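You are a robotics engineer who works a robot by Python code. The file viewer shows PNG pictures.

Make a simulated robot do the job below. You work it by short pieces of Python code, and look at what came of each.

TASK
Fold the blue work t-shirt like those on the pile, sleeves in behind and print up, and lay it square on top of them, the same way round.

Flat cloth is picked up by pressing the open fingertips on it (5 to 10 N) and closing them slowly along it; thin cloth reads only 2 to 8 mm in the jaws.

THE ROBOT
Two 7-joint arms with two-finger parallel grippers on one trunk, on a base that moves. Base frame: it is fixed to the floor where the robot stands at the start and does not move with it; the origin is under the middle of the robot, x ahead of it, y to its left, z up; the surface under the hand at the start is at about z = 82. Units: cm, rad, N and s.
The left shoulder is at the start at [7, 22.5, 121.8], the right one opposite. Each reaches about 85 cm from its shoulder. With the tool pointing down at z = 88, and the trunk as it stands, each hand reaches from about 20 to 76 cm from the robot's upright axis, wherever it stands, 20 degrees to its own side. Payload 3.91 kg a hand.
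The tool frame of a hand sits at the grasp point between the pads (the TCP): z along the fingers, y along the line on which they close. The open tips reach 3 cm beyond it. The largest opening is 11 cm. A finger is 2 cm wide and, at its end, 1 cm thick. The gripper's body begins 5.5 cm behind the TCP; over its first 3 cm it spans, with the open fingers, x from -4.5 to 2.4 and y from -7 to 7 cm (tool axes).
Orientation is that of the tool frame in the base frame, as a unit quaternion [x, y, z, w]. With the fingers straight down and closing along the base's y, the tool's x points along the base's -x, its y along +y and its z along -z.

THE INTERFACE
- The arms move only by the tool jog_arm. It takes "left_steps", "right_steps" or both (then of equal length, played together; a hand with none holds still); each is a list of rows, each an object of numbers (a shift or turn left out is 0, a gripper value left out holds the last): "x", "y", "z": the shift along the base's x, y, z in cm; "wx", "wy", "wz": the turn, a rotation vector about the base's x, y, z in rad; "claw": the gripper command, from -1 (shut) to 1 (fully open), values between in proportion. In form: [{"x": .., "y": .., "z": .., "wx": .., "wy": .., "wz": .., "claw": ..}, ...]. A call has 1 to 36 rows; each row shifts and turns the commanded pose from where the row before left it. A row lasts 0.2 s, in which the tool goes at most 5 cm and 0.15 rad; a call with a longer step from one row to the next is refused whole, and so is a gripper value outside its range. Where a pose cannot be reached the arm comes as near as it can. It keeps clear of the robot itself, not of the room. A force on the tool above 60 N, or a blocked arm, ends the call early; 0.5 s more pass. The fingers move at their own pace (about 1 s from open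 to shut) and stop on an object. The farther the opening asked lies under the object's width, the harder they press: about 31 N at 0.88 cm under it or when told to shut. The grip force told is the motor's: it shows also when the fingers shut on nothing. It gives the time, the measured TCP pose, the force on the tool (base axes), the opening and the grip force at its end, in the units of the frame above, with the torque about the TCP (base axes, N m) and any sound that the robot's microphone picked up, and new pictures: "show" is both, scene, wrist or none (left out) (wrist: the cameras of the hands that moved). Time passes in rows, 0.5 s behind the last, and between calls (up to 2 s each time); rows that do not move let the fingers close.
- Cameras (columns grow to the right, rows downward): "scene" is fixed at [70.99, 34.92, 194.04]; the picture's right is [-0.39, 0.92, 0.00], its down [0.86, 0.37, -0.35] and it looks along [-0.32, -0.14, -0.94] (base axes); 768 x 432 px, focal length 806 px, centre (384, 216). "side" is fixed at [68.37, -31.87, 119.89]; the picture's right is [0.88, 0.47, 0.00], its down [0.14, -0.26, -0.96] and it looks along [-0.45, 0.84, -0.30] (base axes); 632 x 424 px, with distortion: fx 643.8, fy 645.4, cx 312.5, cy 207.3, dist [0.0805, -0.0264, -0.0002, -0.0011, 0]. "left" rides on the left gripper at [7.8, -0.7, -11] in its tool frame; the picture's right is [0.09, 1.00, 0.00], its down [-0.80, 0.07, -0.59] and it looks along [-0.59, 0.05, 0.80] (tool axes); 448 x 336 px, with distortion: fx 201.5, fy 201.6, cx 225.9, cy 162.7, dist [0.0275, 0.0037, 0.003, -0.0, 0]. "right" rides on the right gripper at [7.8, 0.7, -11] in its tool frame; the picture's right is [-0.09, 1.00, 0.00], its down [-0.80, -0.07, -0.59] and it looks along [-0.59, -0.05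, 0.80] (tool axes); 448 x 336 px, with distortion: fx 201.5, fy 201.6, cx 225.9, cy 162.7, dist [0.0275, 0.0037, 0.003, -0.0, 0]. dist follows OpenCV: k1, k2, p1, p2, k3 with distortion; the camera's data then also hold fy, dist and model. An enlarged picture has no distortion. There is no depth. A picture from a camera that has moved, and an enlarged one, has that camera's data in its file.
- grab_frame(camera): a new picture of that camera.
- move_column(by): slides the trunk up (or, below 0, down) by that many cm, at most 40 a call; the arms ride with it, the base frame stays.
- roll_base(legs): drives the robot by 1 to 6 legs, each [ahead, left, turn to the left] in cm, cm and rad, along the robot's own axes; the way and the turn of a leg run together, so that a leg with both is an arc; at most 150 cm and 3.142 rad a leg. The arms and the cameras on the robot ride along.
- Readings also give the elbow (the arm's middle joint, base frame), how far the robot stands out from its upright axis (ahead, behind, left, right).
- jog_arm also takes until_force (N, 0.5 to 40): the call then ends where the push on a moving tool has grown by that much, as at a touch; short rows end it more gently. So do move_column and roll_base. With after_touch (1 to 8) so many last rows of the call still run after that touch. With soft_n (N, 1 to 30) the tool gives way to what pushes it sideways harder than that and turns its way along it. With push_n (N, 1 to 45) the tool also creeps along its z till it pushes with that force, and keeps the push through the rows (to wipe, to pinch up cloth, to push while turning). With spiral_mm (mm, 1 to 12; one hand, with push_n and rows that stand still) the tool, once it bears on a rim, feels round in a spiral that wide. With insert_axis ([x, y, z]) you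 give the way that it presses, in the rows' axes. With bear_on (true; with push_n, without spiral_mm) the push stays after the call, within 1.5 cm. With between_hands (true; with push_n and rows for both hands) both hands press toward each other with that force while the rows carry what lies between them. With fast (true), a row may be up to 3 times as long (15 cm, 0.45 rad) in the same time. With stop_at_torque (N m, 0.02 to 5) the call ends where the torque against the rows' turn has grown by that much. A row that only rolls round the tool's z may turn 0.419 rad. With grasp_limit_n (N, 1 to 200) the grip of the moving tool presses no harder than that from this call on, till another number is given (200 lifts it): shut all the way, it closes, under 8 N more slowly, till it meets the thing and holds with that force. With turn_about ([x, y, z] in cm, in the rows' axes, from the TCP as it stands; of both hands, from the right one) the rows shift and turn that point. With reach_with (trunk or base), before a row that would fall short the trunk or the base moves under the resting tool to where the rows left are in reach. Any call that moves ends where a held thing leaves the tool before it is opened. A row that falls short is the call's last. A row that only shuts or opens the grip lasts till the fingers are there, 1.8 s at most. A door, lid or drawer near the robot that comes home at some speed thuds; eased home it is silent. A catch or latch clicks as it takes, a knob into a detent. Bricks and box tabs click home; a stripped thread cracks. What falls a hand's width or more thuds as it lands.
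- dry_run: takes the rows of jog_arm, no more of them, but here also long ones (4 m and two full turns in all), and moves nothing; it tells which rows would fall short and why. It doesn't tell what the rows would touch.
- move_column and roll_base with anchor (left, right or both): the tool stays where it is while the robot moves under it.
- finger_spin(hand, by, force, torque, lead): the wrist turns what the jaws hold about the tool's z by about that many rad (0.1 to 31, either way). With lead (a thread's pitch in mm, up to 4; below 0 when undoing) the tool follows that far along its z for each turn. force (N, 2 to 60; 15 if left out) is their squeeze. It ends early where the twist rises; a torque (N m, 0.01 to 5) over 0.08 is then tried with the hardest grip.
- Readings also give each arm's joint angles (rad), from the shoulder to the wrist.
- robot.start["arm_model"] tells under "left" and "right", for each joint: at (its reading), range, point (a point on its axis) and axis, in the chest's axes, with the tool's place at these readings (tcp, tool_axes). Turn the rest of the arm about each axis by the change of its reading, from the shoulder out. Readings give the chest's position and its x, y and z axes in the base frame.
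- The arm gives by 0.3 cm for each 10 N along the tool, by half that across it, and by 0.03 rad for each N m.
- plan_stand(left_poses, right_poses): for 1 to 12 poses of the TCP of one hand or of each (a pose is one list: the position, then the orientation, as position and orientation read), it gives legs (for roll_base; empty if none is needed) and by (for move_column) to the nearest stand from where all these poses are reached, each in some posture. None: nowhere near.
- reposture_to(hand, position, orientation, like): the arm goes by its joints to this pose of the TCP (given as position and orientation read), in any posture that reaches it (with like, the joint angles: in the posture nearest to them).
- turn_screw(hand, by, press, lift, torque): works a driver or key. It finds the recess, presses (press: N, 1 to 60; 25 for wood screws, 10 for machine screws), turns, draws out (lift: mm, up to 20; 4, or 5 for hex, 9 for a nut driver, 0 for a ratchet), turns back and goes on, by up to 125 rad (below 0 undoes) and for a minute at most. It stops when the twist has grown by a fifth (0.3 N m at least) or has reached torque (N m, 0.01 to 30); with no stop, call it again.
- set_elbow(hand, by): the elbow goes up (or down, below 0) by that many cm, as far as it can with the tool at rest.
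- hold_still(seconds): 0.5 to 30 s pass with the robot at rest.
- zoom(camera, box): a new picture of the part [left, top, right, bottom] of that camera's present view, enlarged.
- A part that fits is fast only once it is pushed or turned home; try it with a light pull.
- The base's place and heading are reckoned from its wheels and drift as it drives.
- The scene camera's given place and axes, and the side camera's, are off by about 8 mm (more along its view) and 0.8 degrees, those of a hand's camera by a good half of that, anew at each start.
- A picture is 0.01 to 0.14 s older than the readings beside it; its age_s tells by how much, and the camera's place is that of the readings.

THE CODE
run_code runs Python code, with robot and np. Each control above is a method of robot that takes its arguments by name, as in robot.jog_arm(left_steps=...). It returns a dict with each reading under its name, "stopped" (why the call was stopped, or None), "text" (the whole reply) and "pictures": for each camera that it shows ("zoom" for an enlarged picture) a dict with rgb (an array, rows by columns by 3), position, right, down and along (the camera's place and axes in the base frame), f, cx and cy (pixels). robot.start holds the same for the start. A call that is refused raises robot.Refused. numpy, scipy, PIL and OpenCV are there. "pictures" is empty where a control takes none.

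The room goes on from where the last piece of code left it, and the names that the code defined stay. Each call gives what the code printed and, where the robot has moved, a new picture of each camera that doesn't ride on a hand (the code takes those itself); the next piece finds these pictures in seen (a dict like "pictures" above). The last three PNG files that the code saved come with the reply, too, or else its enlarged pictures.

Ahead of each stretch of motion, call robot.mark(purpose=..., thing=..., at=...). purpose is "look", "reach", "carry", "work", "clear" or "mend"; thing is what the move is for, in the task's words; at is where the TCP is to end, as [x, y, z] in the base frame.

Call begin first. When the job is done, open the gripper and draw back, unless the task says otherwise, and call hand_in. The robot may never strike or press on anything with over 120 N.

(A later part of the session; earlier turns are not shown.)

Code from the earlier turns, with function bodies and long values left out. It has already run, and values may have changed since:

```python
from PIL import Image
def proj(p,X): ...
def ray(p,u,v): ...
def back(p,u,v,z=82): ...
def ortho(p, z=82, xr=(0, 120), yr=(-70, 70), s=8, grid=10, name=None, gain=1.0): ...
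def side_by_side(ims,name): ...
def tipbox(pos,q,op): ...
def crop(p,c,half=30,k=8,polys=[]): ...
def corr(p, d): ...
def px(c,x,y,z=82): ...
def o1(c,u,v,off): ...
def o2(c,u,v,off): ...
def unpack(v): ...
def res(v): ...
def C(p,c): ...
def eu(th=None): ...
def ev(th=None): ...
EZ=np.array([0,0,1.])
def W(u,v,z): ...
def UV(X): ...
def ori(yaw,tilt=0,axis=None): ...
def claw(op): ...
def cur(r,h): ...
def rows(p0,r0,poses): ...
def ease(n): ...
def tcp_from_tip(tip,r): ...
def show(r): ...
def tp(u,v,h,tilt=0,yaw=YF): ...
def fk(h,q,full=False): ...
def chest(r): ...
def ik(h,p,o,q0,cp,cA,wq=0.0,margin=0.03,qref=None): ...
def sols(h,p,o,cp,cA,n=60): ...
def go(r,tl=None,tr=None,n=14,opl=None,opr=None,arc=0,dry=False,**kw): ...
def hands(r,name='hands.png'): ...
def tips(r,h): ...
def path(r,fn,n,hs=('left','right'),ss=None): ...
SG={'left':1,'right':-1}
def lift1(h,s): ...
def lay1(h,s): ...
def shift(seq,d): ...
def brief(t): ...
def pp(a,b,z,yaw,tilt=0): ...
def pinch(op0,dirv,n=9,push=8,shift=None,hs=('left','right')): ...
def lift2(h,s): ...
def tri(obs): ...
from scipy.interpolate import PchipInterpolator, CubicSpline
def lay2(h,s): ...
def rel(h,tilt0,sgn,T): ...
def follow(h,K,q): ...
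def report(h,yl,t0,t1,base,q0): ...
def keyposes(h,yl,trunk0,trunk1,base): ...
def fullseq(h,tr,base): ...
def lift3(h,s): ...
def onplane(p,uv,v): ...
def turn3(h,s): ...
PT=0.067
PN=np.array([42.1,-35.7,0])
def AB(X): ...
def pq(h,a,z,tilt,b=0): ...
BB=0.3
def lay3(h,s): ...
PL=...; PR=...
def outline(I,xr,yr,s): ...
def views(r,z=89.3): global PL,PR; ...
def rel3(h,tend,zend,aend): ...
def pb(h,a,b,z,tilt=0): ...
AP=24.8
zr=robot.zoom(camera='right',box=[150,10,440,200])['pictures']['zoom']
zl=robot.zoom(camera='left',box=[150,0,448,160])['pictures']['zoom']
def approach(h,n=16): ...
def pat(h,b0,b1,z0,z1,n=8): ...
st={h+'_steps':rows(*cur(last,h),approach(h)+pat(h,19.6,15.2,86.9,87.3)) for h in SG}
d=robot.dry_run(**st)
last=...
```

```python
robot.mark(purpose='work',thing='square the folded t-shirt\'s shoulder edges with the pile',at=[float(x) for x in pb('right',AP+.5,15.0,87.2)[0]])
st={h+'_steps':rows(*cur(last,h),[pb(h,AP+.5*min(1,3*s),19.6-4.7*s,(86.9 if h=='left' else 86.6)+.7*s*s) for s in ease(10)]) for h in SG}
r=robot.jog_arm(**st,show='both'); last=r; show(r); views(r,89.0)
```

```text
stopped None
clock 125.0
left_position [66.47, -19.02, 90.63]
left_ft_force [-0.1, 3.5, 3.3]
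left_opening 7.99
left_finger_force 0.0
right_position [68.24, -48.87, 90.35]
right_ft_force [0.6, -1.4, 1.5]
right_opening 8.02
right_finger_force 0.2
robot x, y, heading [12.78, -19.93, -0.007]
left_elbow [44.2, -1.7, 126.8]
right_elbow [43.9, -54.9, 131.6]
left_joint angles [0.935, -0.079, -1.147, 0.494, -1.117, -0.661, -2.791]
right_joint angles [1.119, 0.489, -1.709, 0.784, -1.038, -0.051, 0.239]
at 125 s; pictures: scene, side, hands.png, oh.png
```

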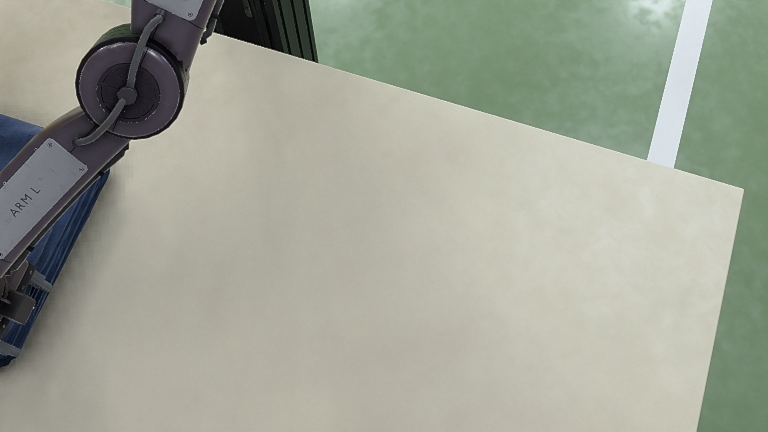

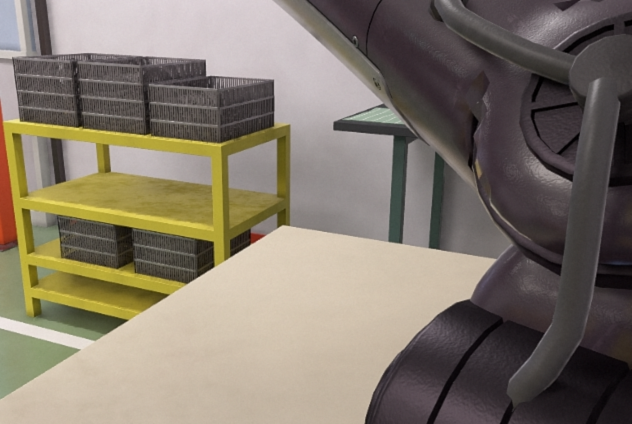

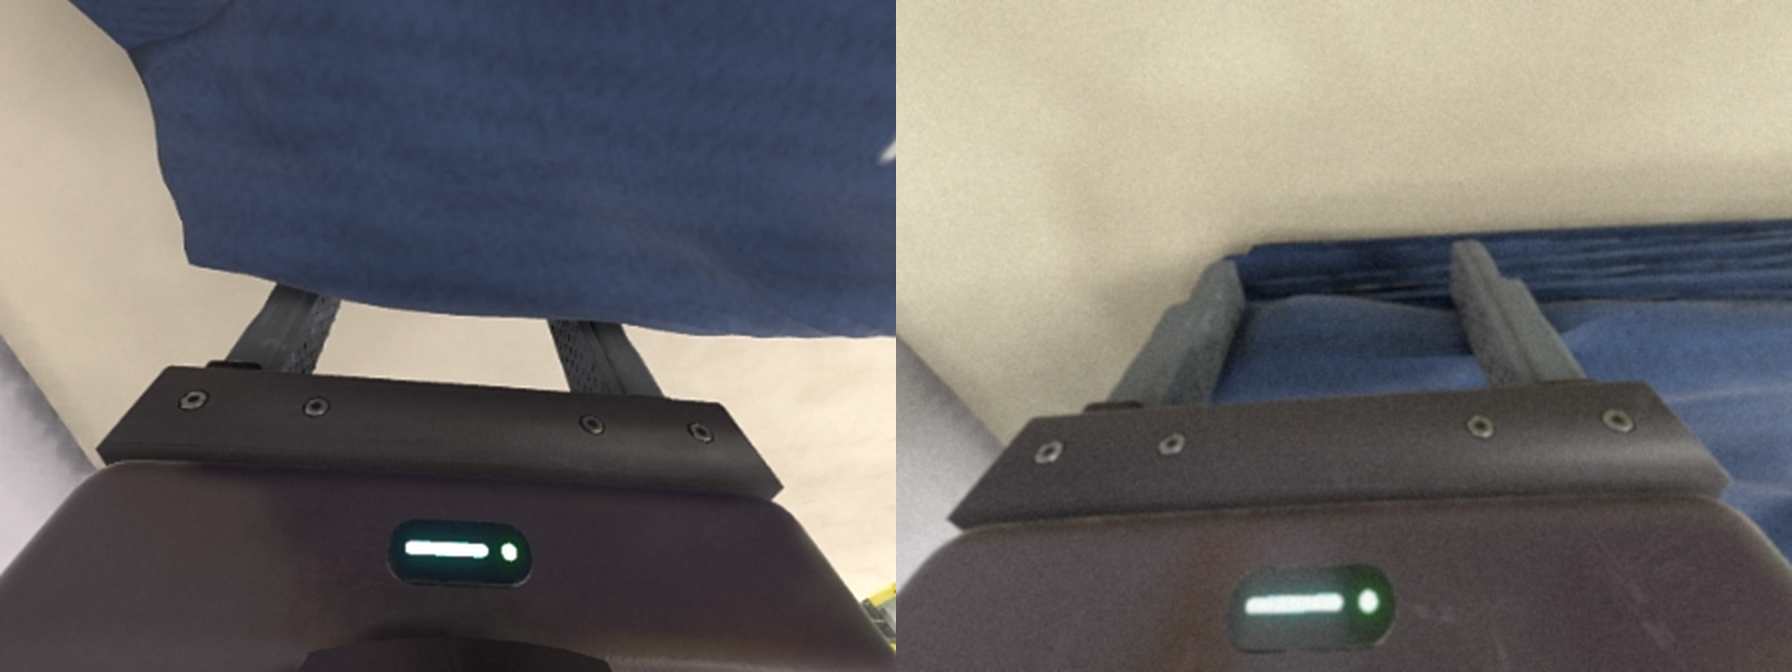

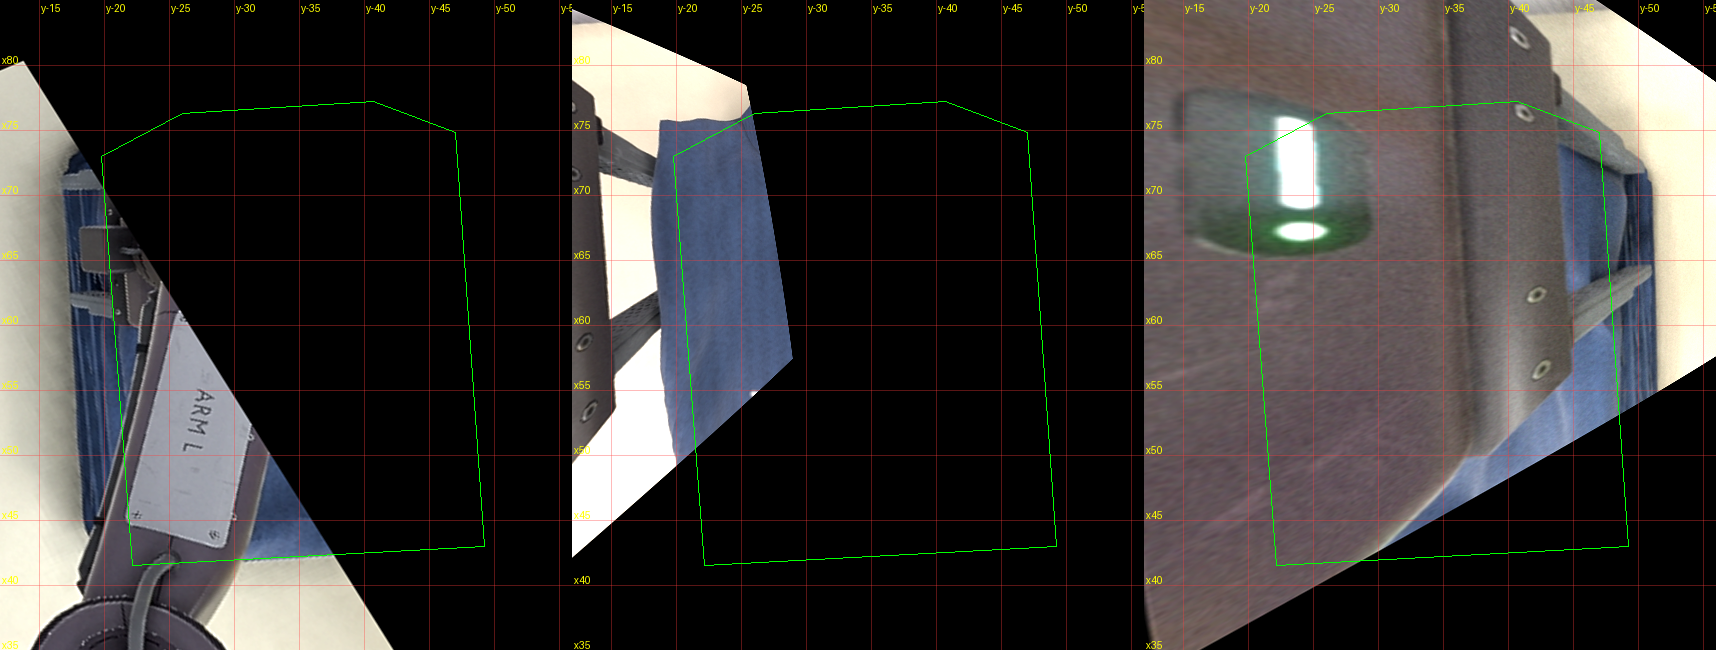

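```python
Pin=(PL,PR)
robot.mark(purpose='clear',thing='folded t-shirt on the pile',at=[float(x) for x in pb('right',AP+.5,19,88)[0]])
st={}
for h in SG:
    T=AB(tips(last,h)); st[h+'_steps']=rows(*cur(last,h),[pb(h,T[0],abs(T[1])+(19-abs(T[1]))*s,T[2]+1.0*s**3) for s in ease(7)])
r=robot.jog_arm(**st,show='both'); last=r; show(r); views(r,89.0)
```

```text
stopped None
clock 127.1
left_position [66.12, -15.18, 91.56]
left_ft_force [-0.3, -0.7, 0.3]
left_opening 7.99
left_finger_force 0.1
right_position [68.6, -52.98, 91.33]
right_ft_force [1.1, 1.7, 0.4]
right_opening 8.05
right_finger_force 0.1
robot x, y, heading [12.78, -19.94, -0.007]
left_elbow [43.9, 3.3, 125.9]
right_elbow [43.5, -56.3, 132.3]
left_joint angles [0.904, 0.089, -1.141, 0.724, -1.199, -0.661, -2.714]
right_joint angles [1.136, 0.539, -1.71, 0.74, -1.049, 0.009, 0.159]
at 127 s; pictures: scene, side, hands.png, oh.png
```

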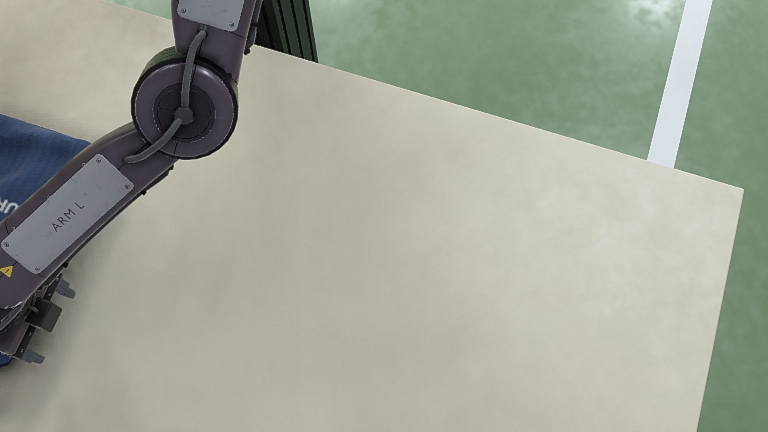

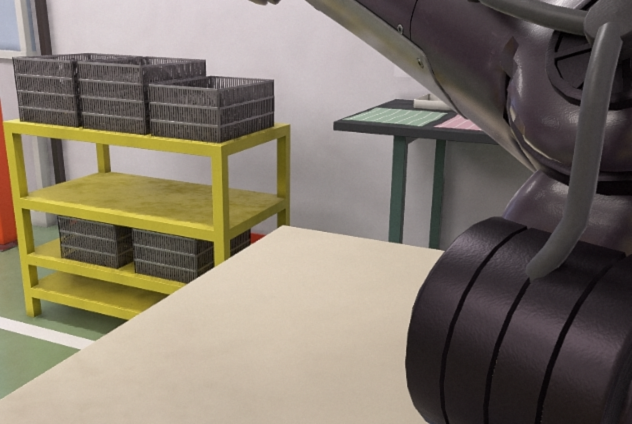

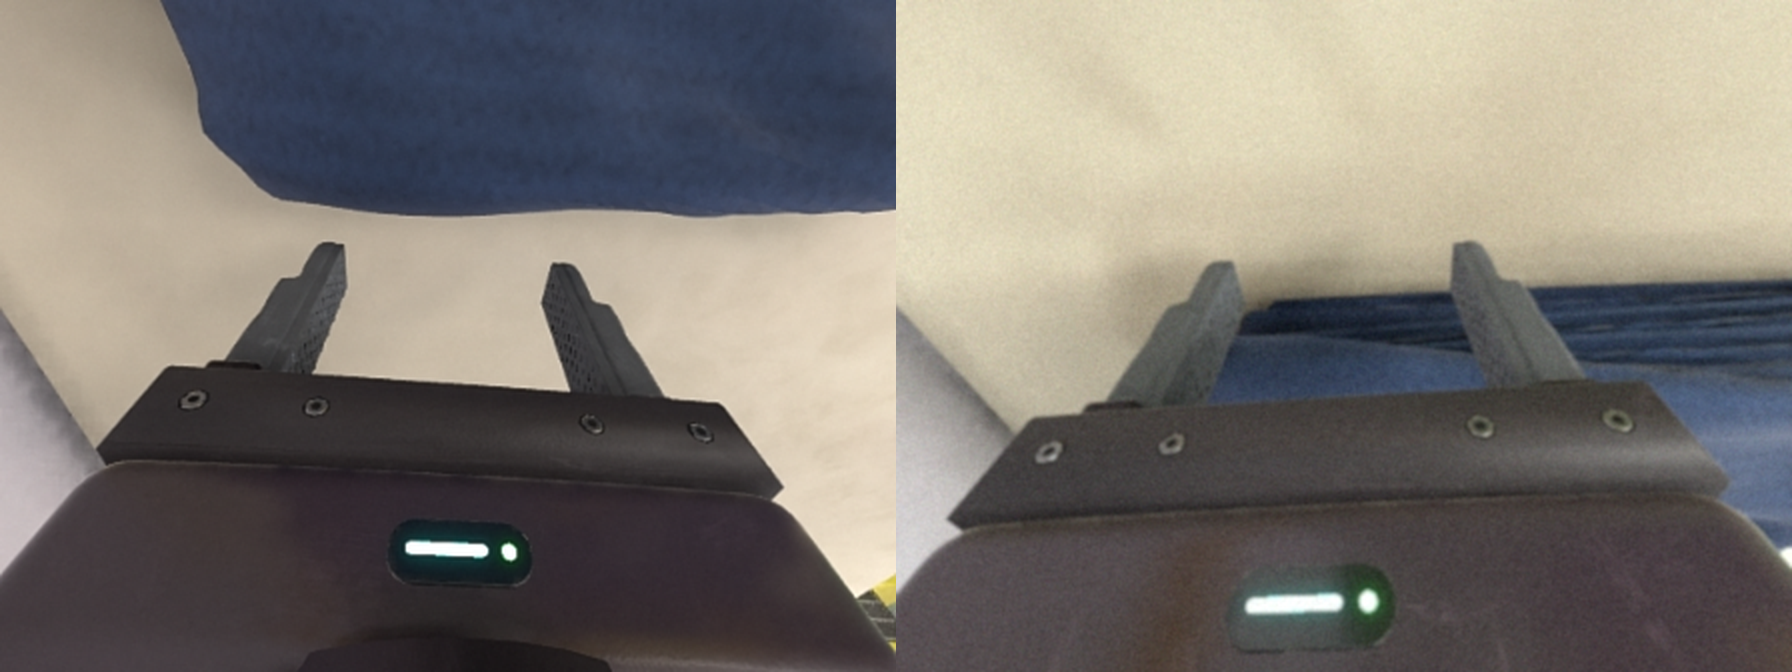

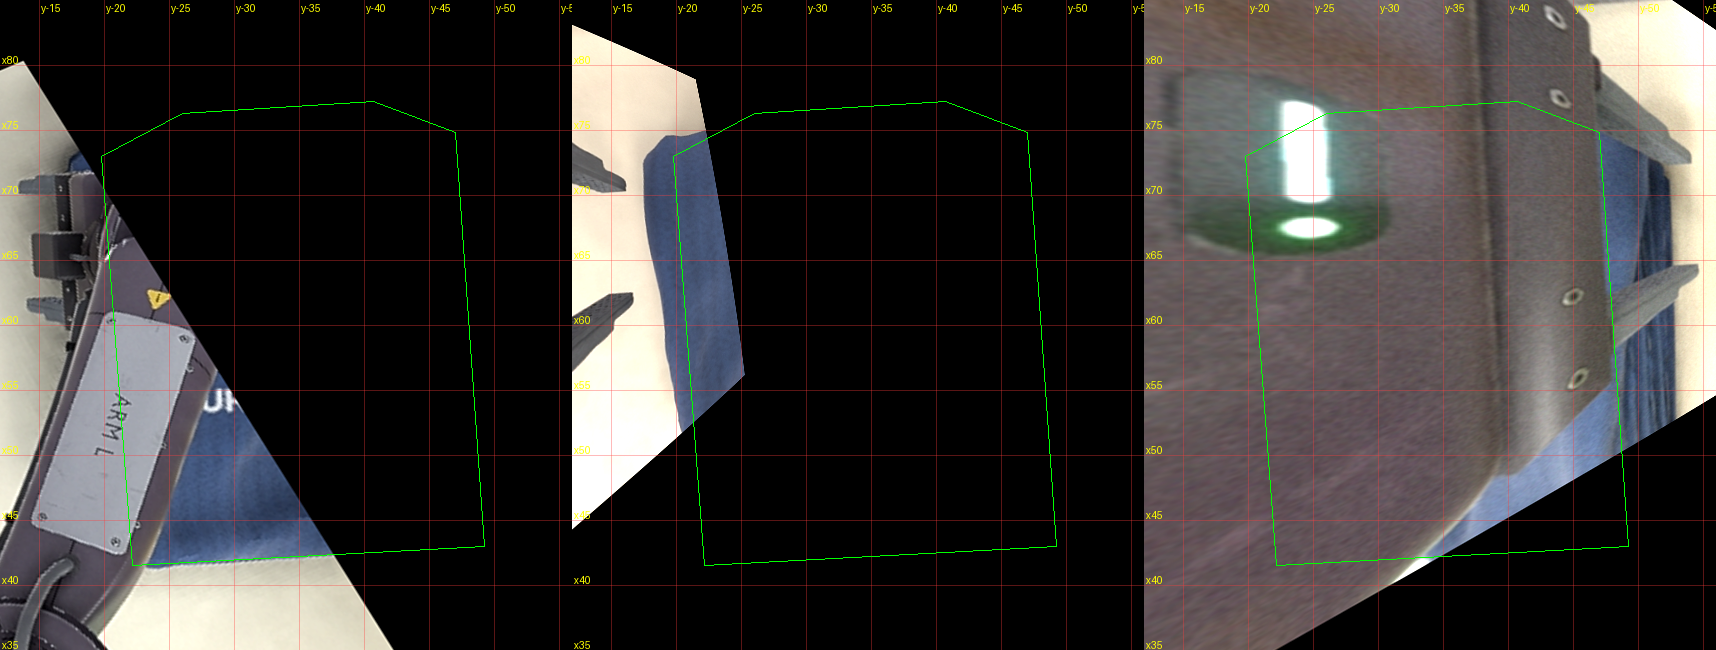

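```python
def pat2(h):
    T=AB(tips(last,h)); lo=87.5 if h=='left' else 86.9
    wp=np.array([(abs(T[1]),T[2]),(17.8,lo),(16.2,lo+.1),(14.9,88.0),(13.8,88.25),(12.6,88.3)])
    f=PchipInterpolator(-wp[:,0],wp[:,1]); out=[]
    for s in ease(14):
        b=wp[0,0]+(12.6-wp[0,0])*s; out.append(pb(h,T[0]-.4*min(1,4*s),b,float(f(-b))))
    return out
st={h+'_steps':rows(*cur(last,h),pat2(h)) for h in SG}
d=robot.dry_run(**st); print(d['text'])
if 'every row' in d['text']:
    robot.mark(purpose='work',thing='square the folded t-shirt\'s shoulder edges with the pile',at=[float(x) for x in pat2('right')[-1][0]])
    r=robot.jog_arm(**st,show='both'); last=r; show(r); views(r,89.5)
```

```text
every row is in reach
stopped None
clock 131.0
left_position [66.14, -21.5, 91.31]
left_ft_force [-1.0, -0.7, -0.7]
left_opening 7.99
left_finger_force 0.1
right_position [67.71, -46.6, 91.35]
right_ft_force [0.8, -0.5, 2.1]
right_opening 8.02
right_finger_force 0.0
robot x, y, heading [12.78, -19.94, -0.009]
left_elbow [44.2, -3.6, 127.5]
right_elbow [44.0, -55.3, 132.2]
left_joint angles [0.956, -0.14, -1.157, 0.445, -1.121, -0.653, -2.773]
right_joint angles [1.141, 0.503, -1.721, 0.881, -1.056, -0.068, 0.307]
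at 131 s; pictures: scene, side, hands.png, oh.png
```

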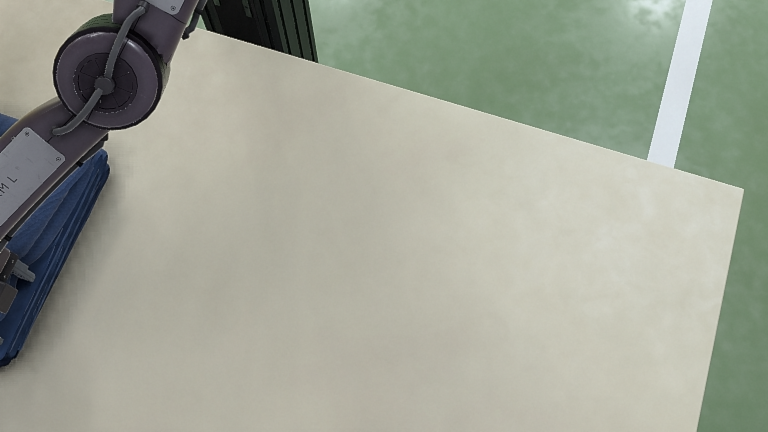

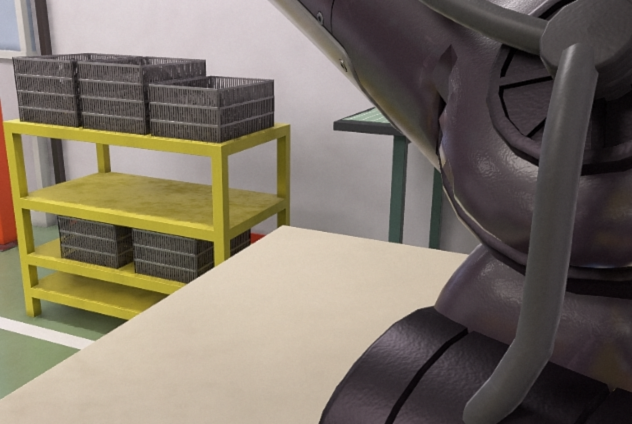

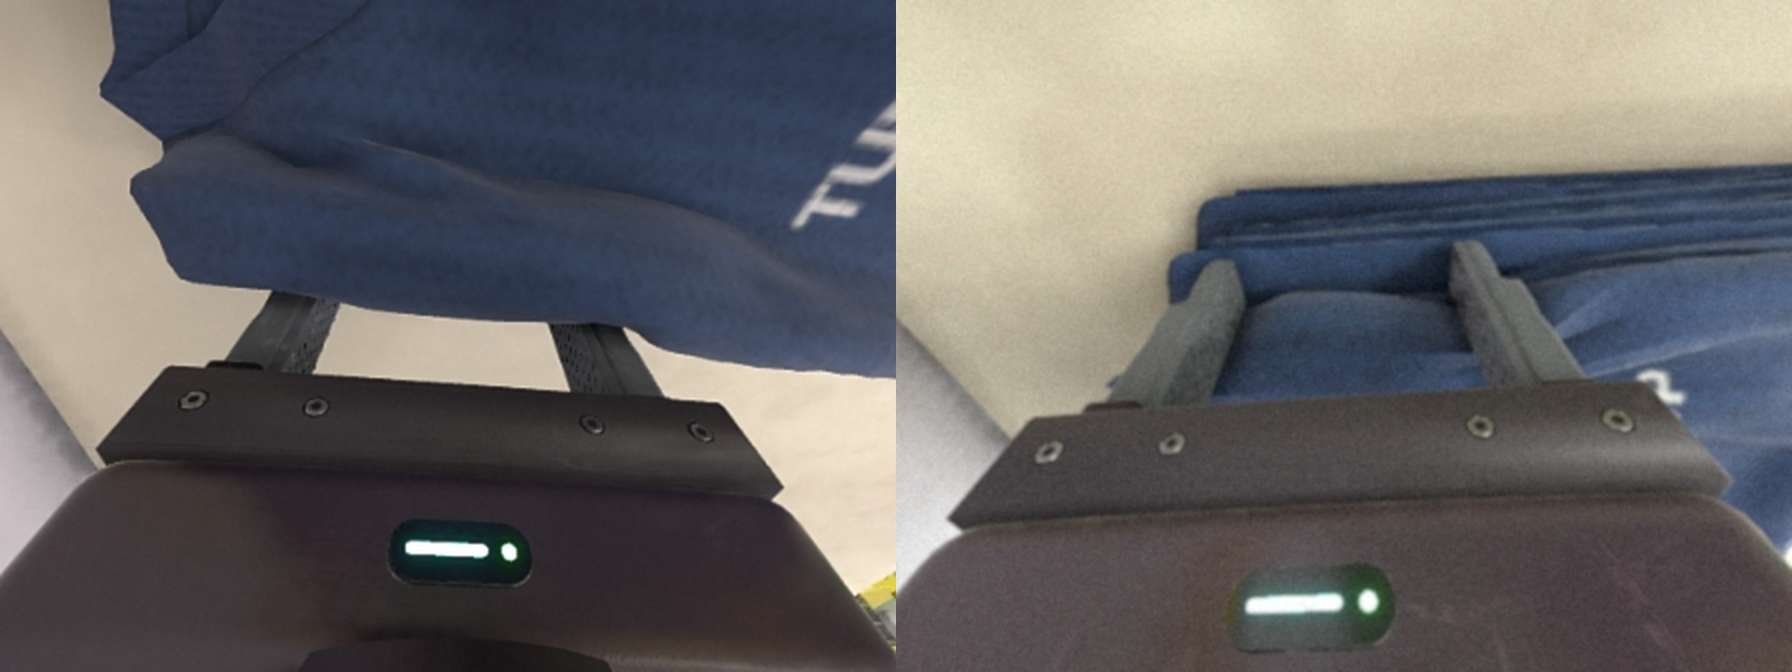

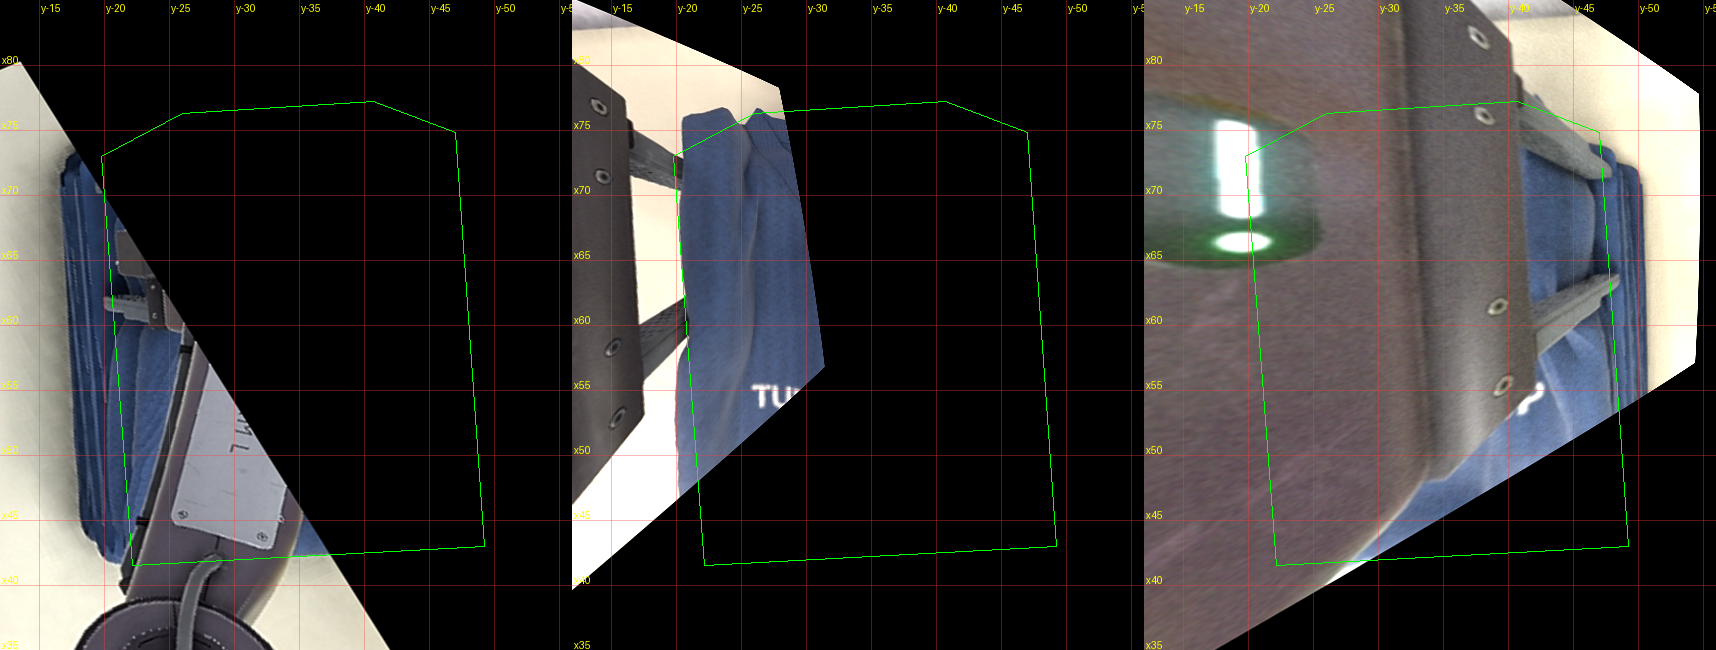

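```python
def leave(h):
    T=AB(tips(last,h)); out=[]
    for b,z in [(12.8,88.3),(13.3,88.3),(14,88.3),(14.8,88.3),(15.7,88.35),(16.7,88.5),(17.7,89),(18.5,90.2)]: out.append(pb(h,T[0],b,z))
    for k,j,t in [(.12,.02,.08),(.27,.1,.24),(.43,.26,.45),(.59,.46,.66),(.74,.66,.83),(.87,.84,.94),(.96,.96,.99),(1,1,1)]:
        out.append(pb(h,T[0]+(15-T[0])*j,18.8+((13 if h=='left' else 11)-18.8)*j,90.2+(108.5-90.2)*k,-.5*t))
    return out
st={h+'_steps':rows(*cur(last,h),leave(h)) for h in SG}
d=robot.dry_run(**st); print(d['text'])
if 'every row' in d['text']:
    robot.mark(purpose='clear',thing='folded t-shirt on the pile',at=[float(x) for x in leave('right')[-1][0]])
    r=robot.jog_arm(**st,show='both'); last=r; show(r); views(r,89.3)
```

```text
every row is in reach
stopped None
clock 135.7
left_position [54.8, -21.76, 111.12]
left_ft_force [-0.4, -1.1, 0.2]
left_opening 7.99
left_finger_force 0.0
right_position [56.42, -45.75, 111.1]
right_ft_force [0.8, 0.3, 1.2]
right_opening 8.05
right_finger_force 0.1
robot x, y, heading [12.78, -19.94, -0.009]
left_elbow [49.8, 4.0, 142.8]
right_elbow [28.4, -70.9, 140.9]
left_joint angles [1.546, 0.119, -1.843, 1.878, -1.454, -0.588, -1.271]
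right_joint angles [1.239, 1.309, -1.576, 2.229, -0.949, -0.607, 0.641]
at 136 s; pictures: scene, side, hands.png, oh.png
```

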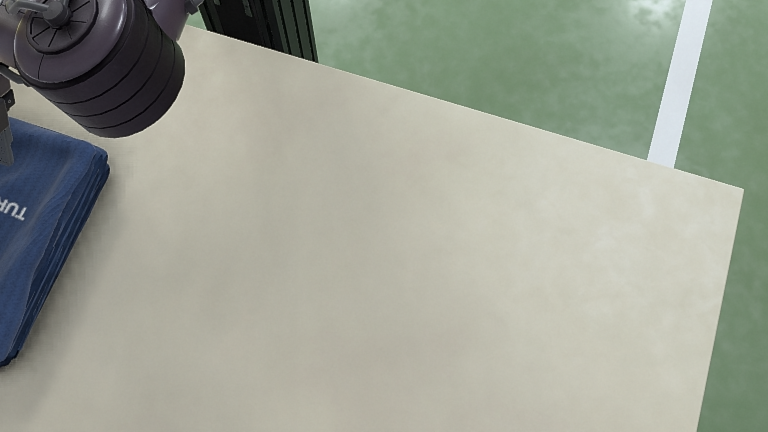

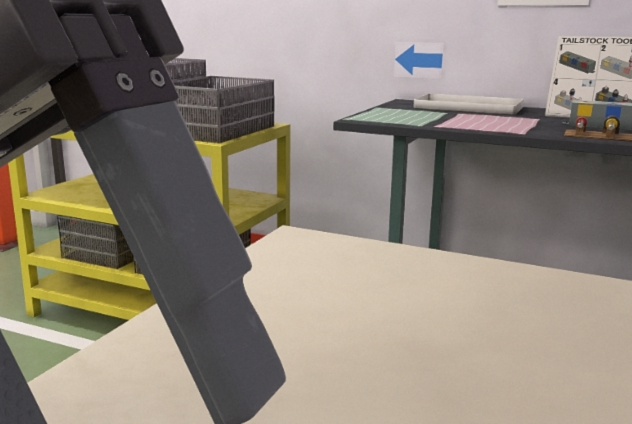

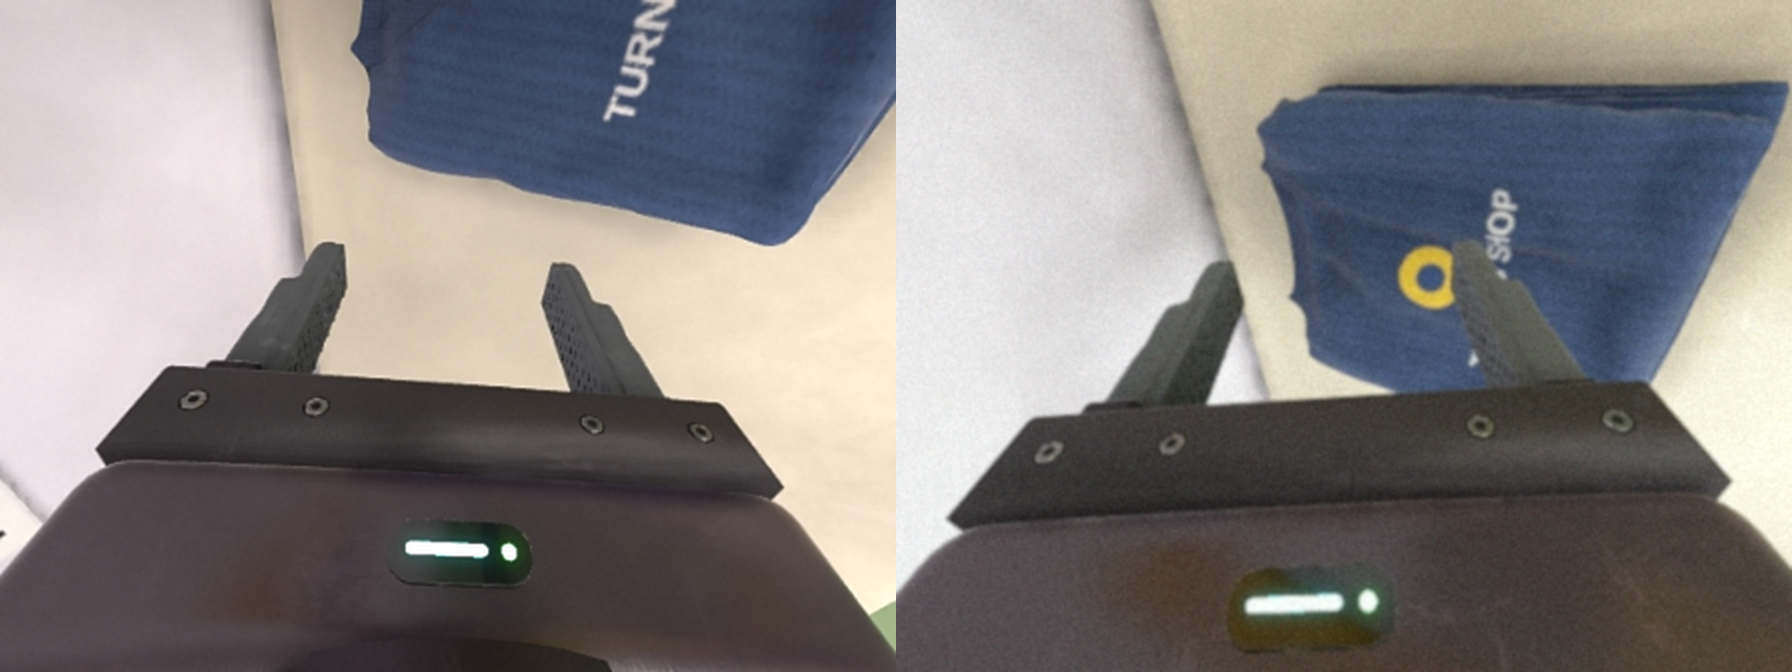

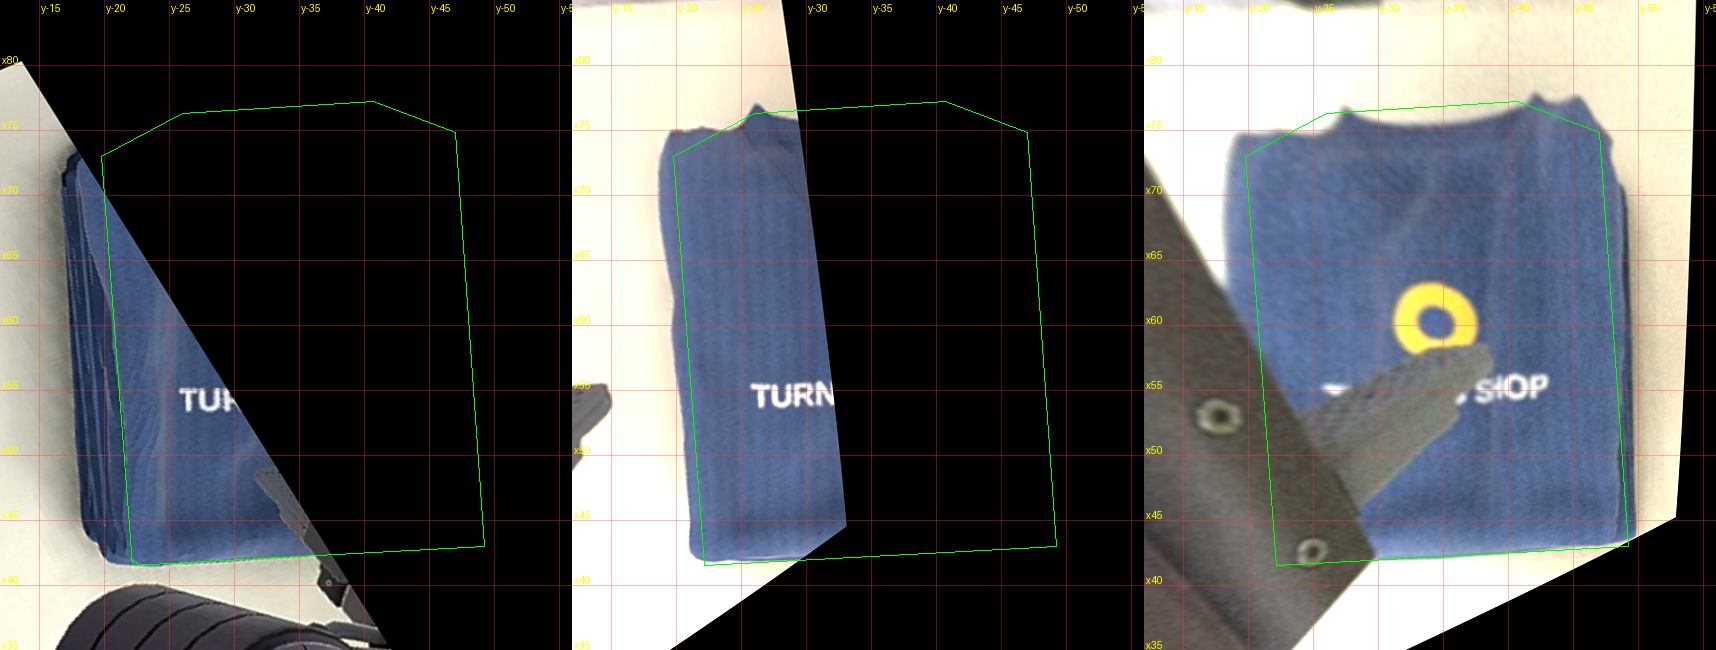

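```python
zr=robot.zoom(camera='right',box=[170,25,448,205])['pictures']['zoom']
zr2=robot.zoom(camera='right',box=[170,30,320,140])['pictures']['zoom']
zl=robot.zoom(camera='left',box=[160,0,448,150])['pictures']['zoom']
zs=robot.zoom(camera='scene',box=[0,110,130,380])['pictures']['zoom']
def big(p,g=1.6,k=2): return Image.fromarray(np.clip(p['rgb']*g,0,255).astype(np.uint8)).resize((p['rgb'].shape[1]*k,p['rgb'].shape[0]*k),Image.LANCZOS)
side_by_side([big(zr),big(zr2)],'zr.png'); big(zl).save('zl.png'); big(zs).crop((0,0,600,864)).save('zs.png')
print(PR['position'],PL['position'])
pr=C(PR,'right'); pl_=C(PL,'left')
for n,a_,b_ in (('neckL',(175.5,24),(197,149)),('shoulderL',(185,69),(207,177))):
    X,e=tri([(pl_,a_),(pr,b_)]); print(n,AB(X),e)
```

```text
[ 51.07 -53.97 120.49] [ 50.79 -29.7  121.04]
neckL [36.4   7.32 87.84] [np.float64(0.6710992589313386), np.float64(0.46532110360173534)]
shoulderL [33.07 13.56 89.97] [np.float64(0.2933198708275543), np.float64(0.21843709990193472)]
at 136 s; pictures: zr.png, zl.png, zs.png
```

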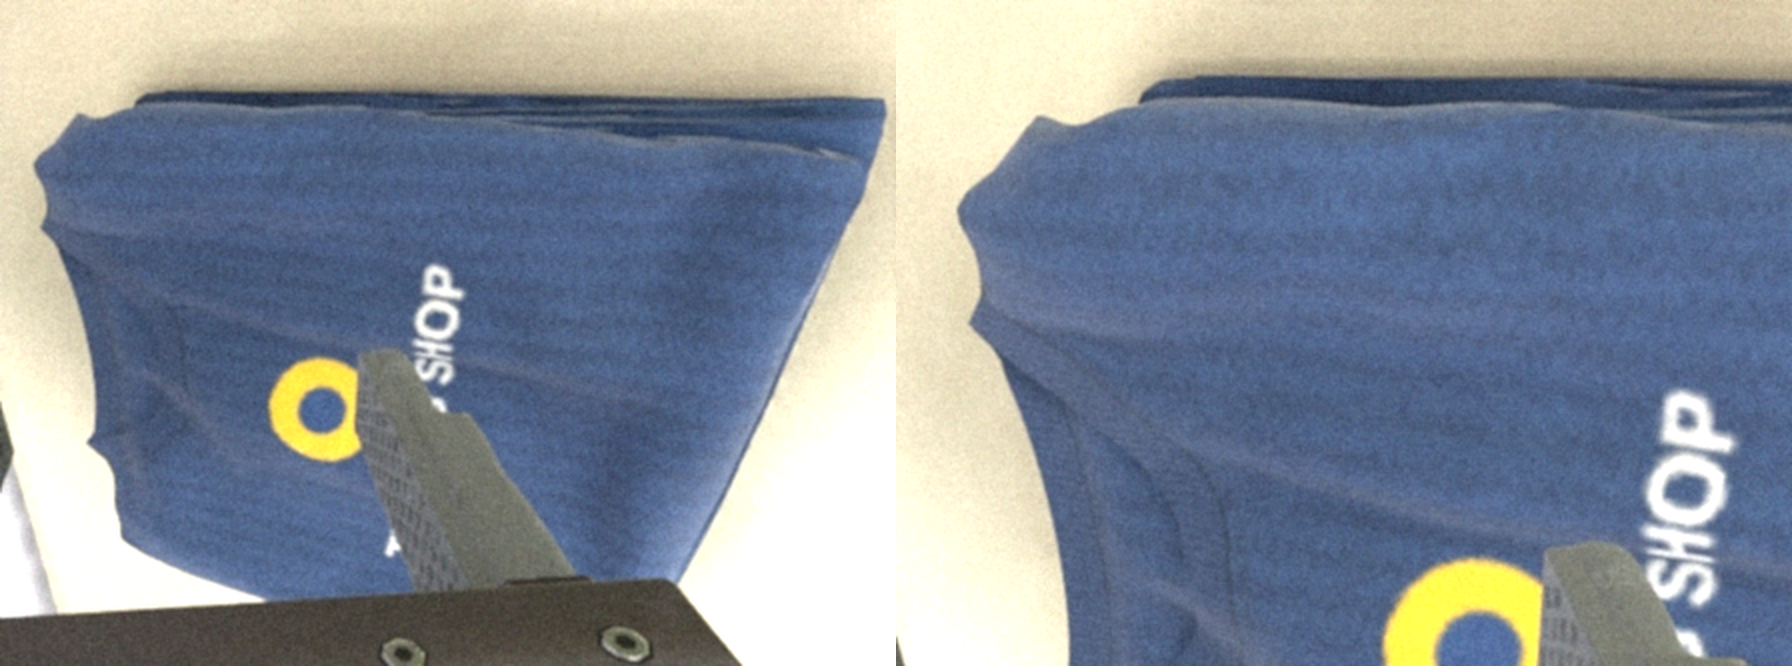

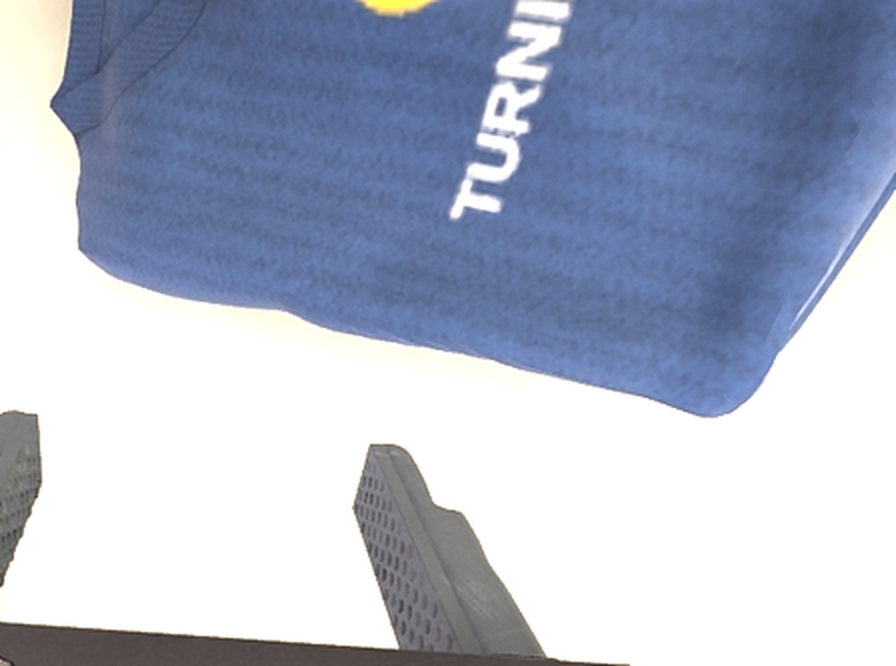

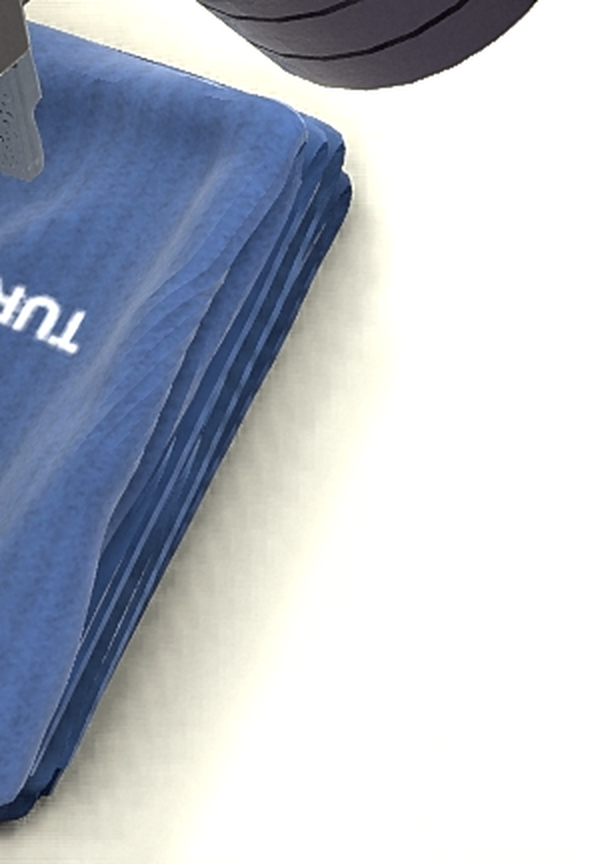

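Request:
hand_in()

```text
Handed in.
```

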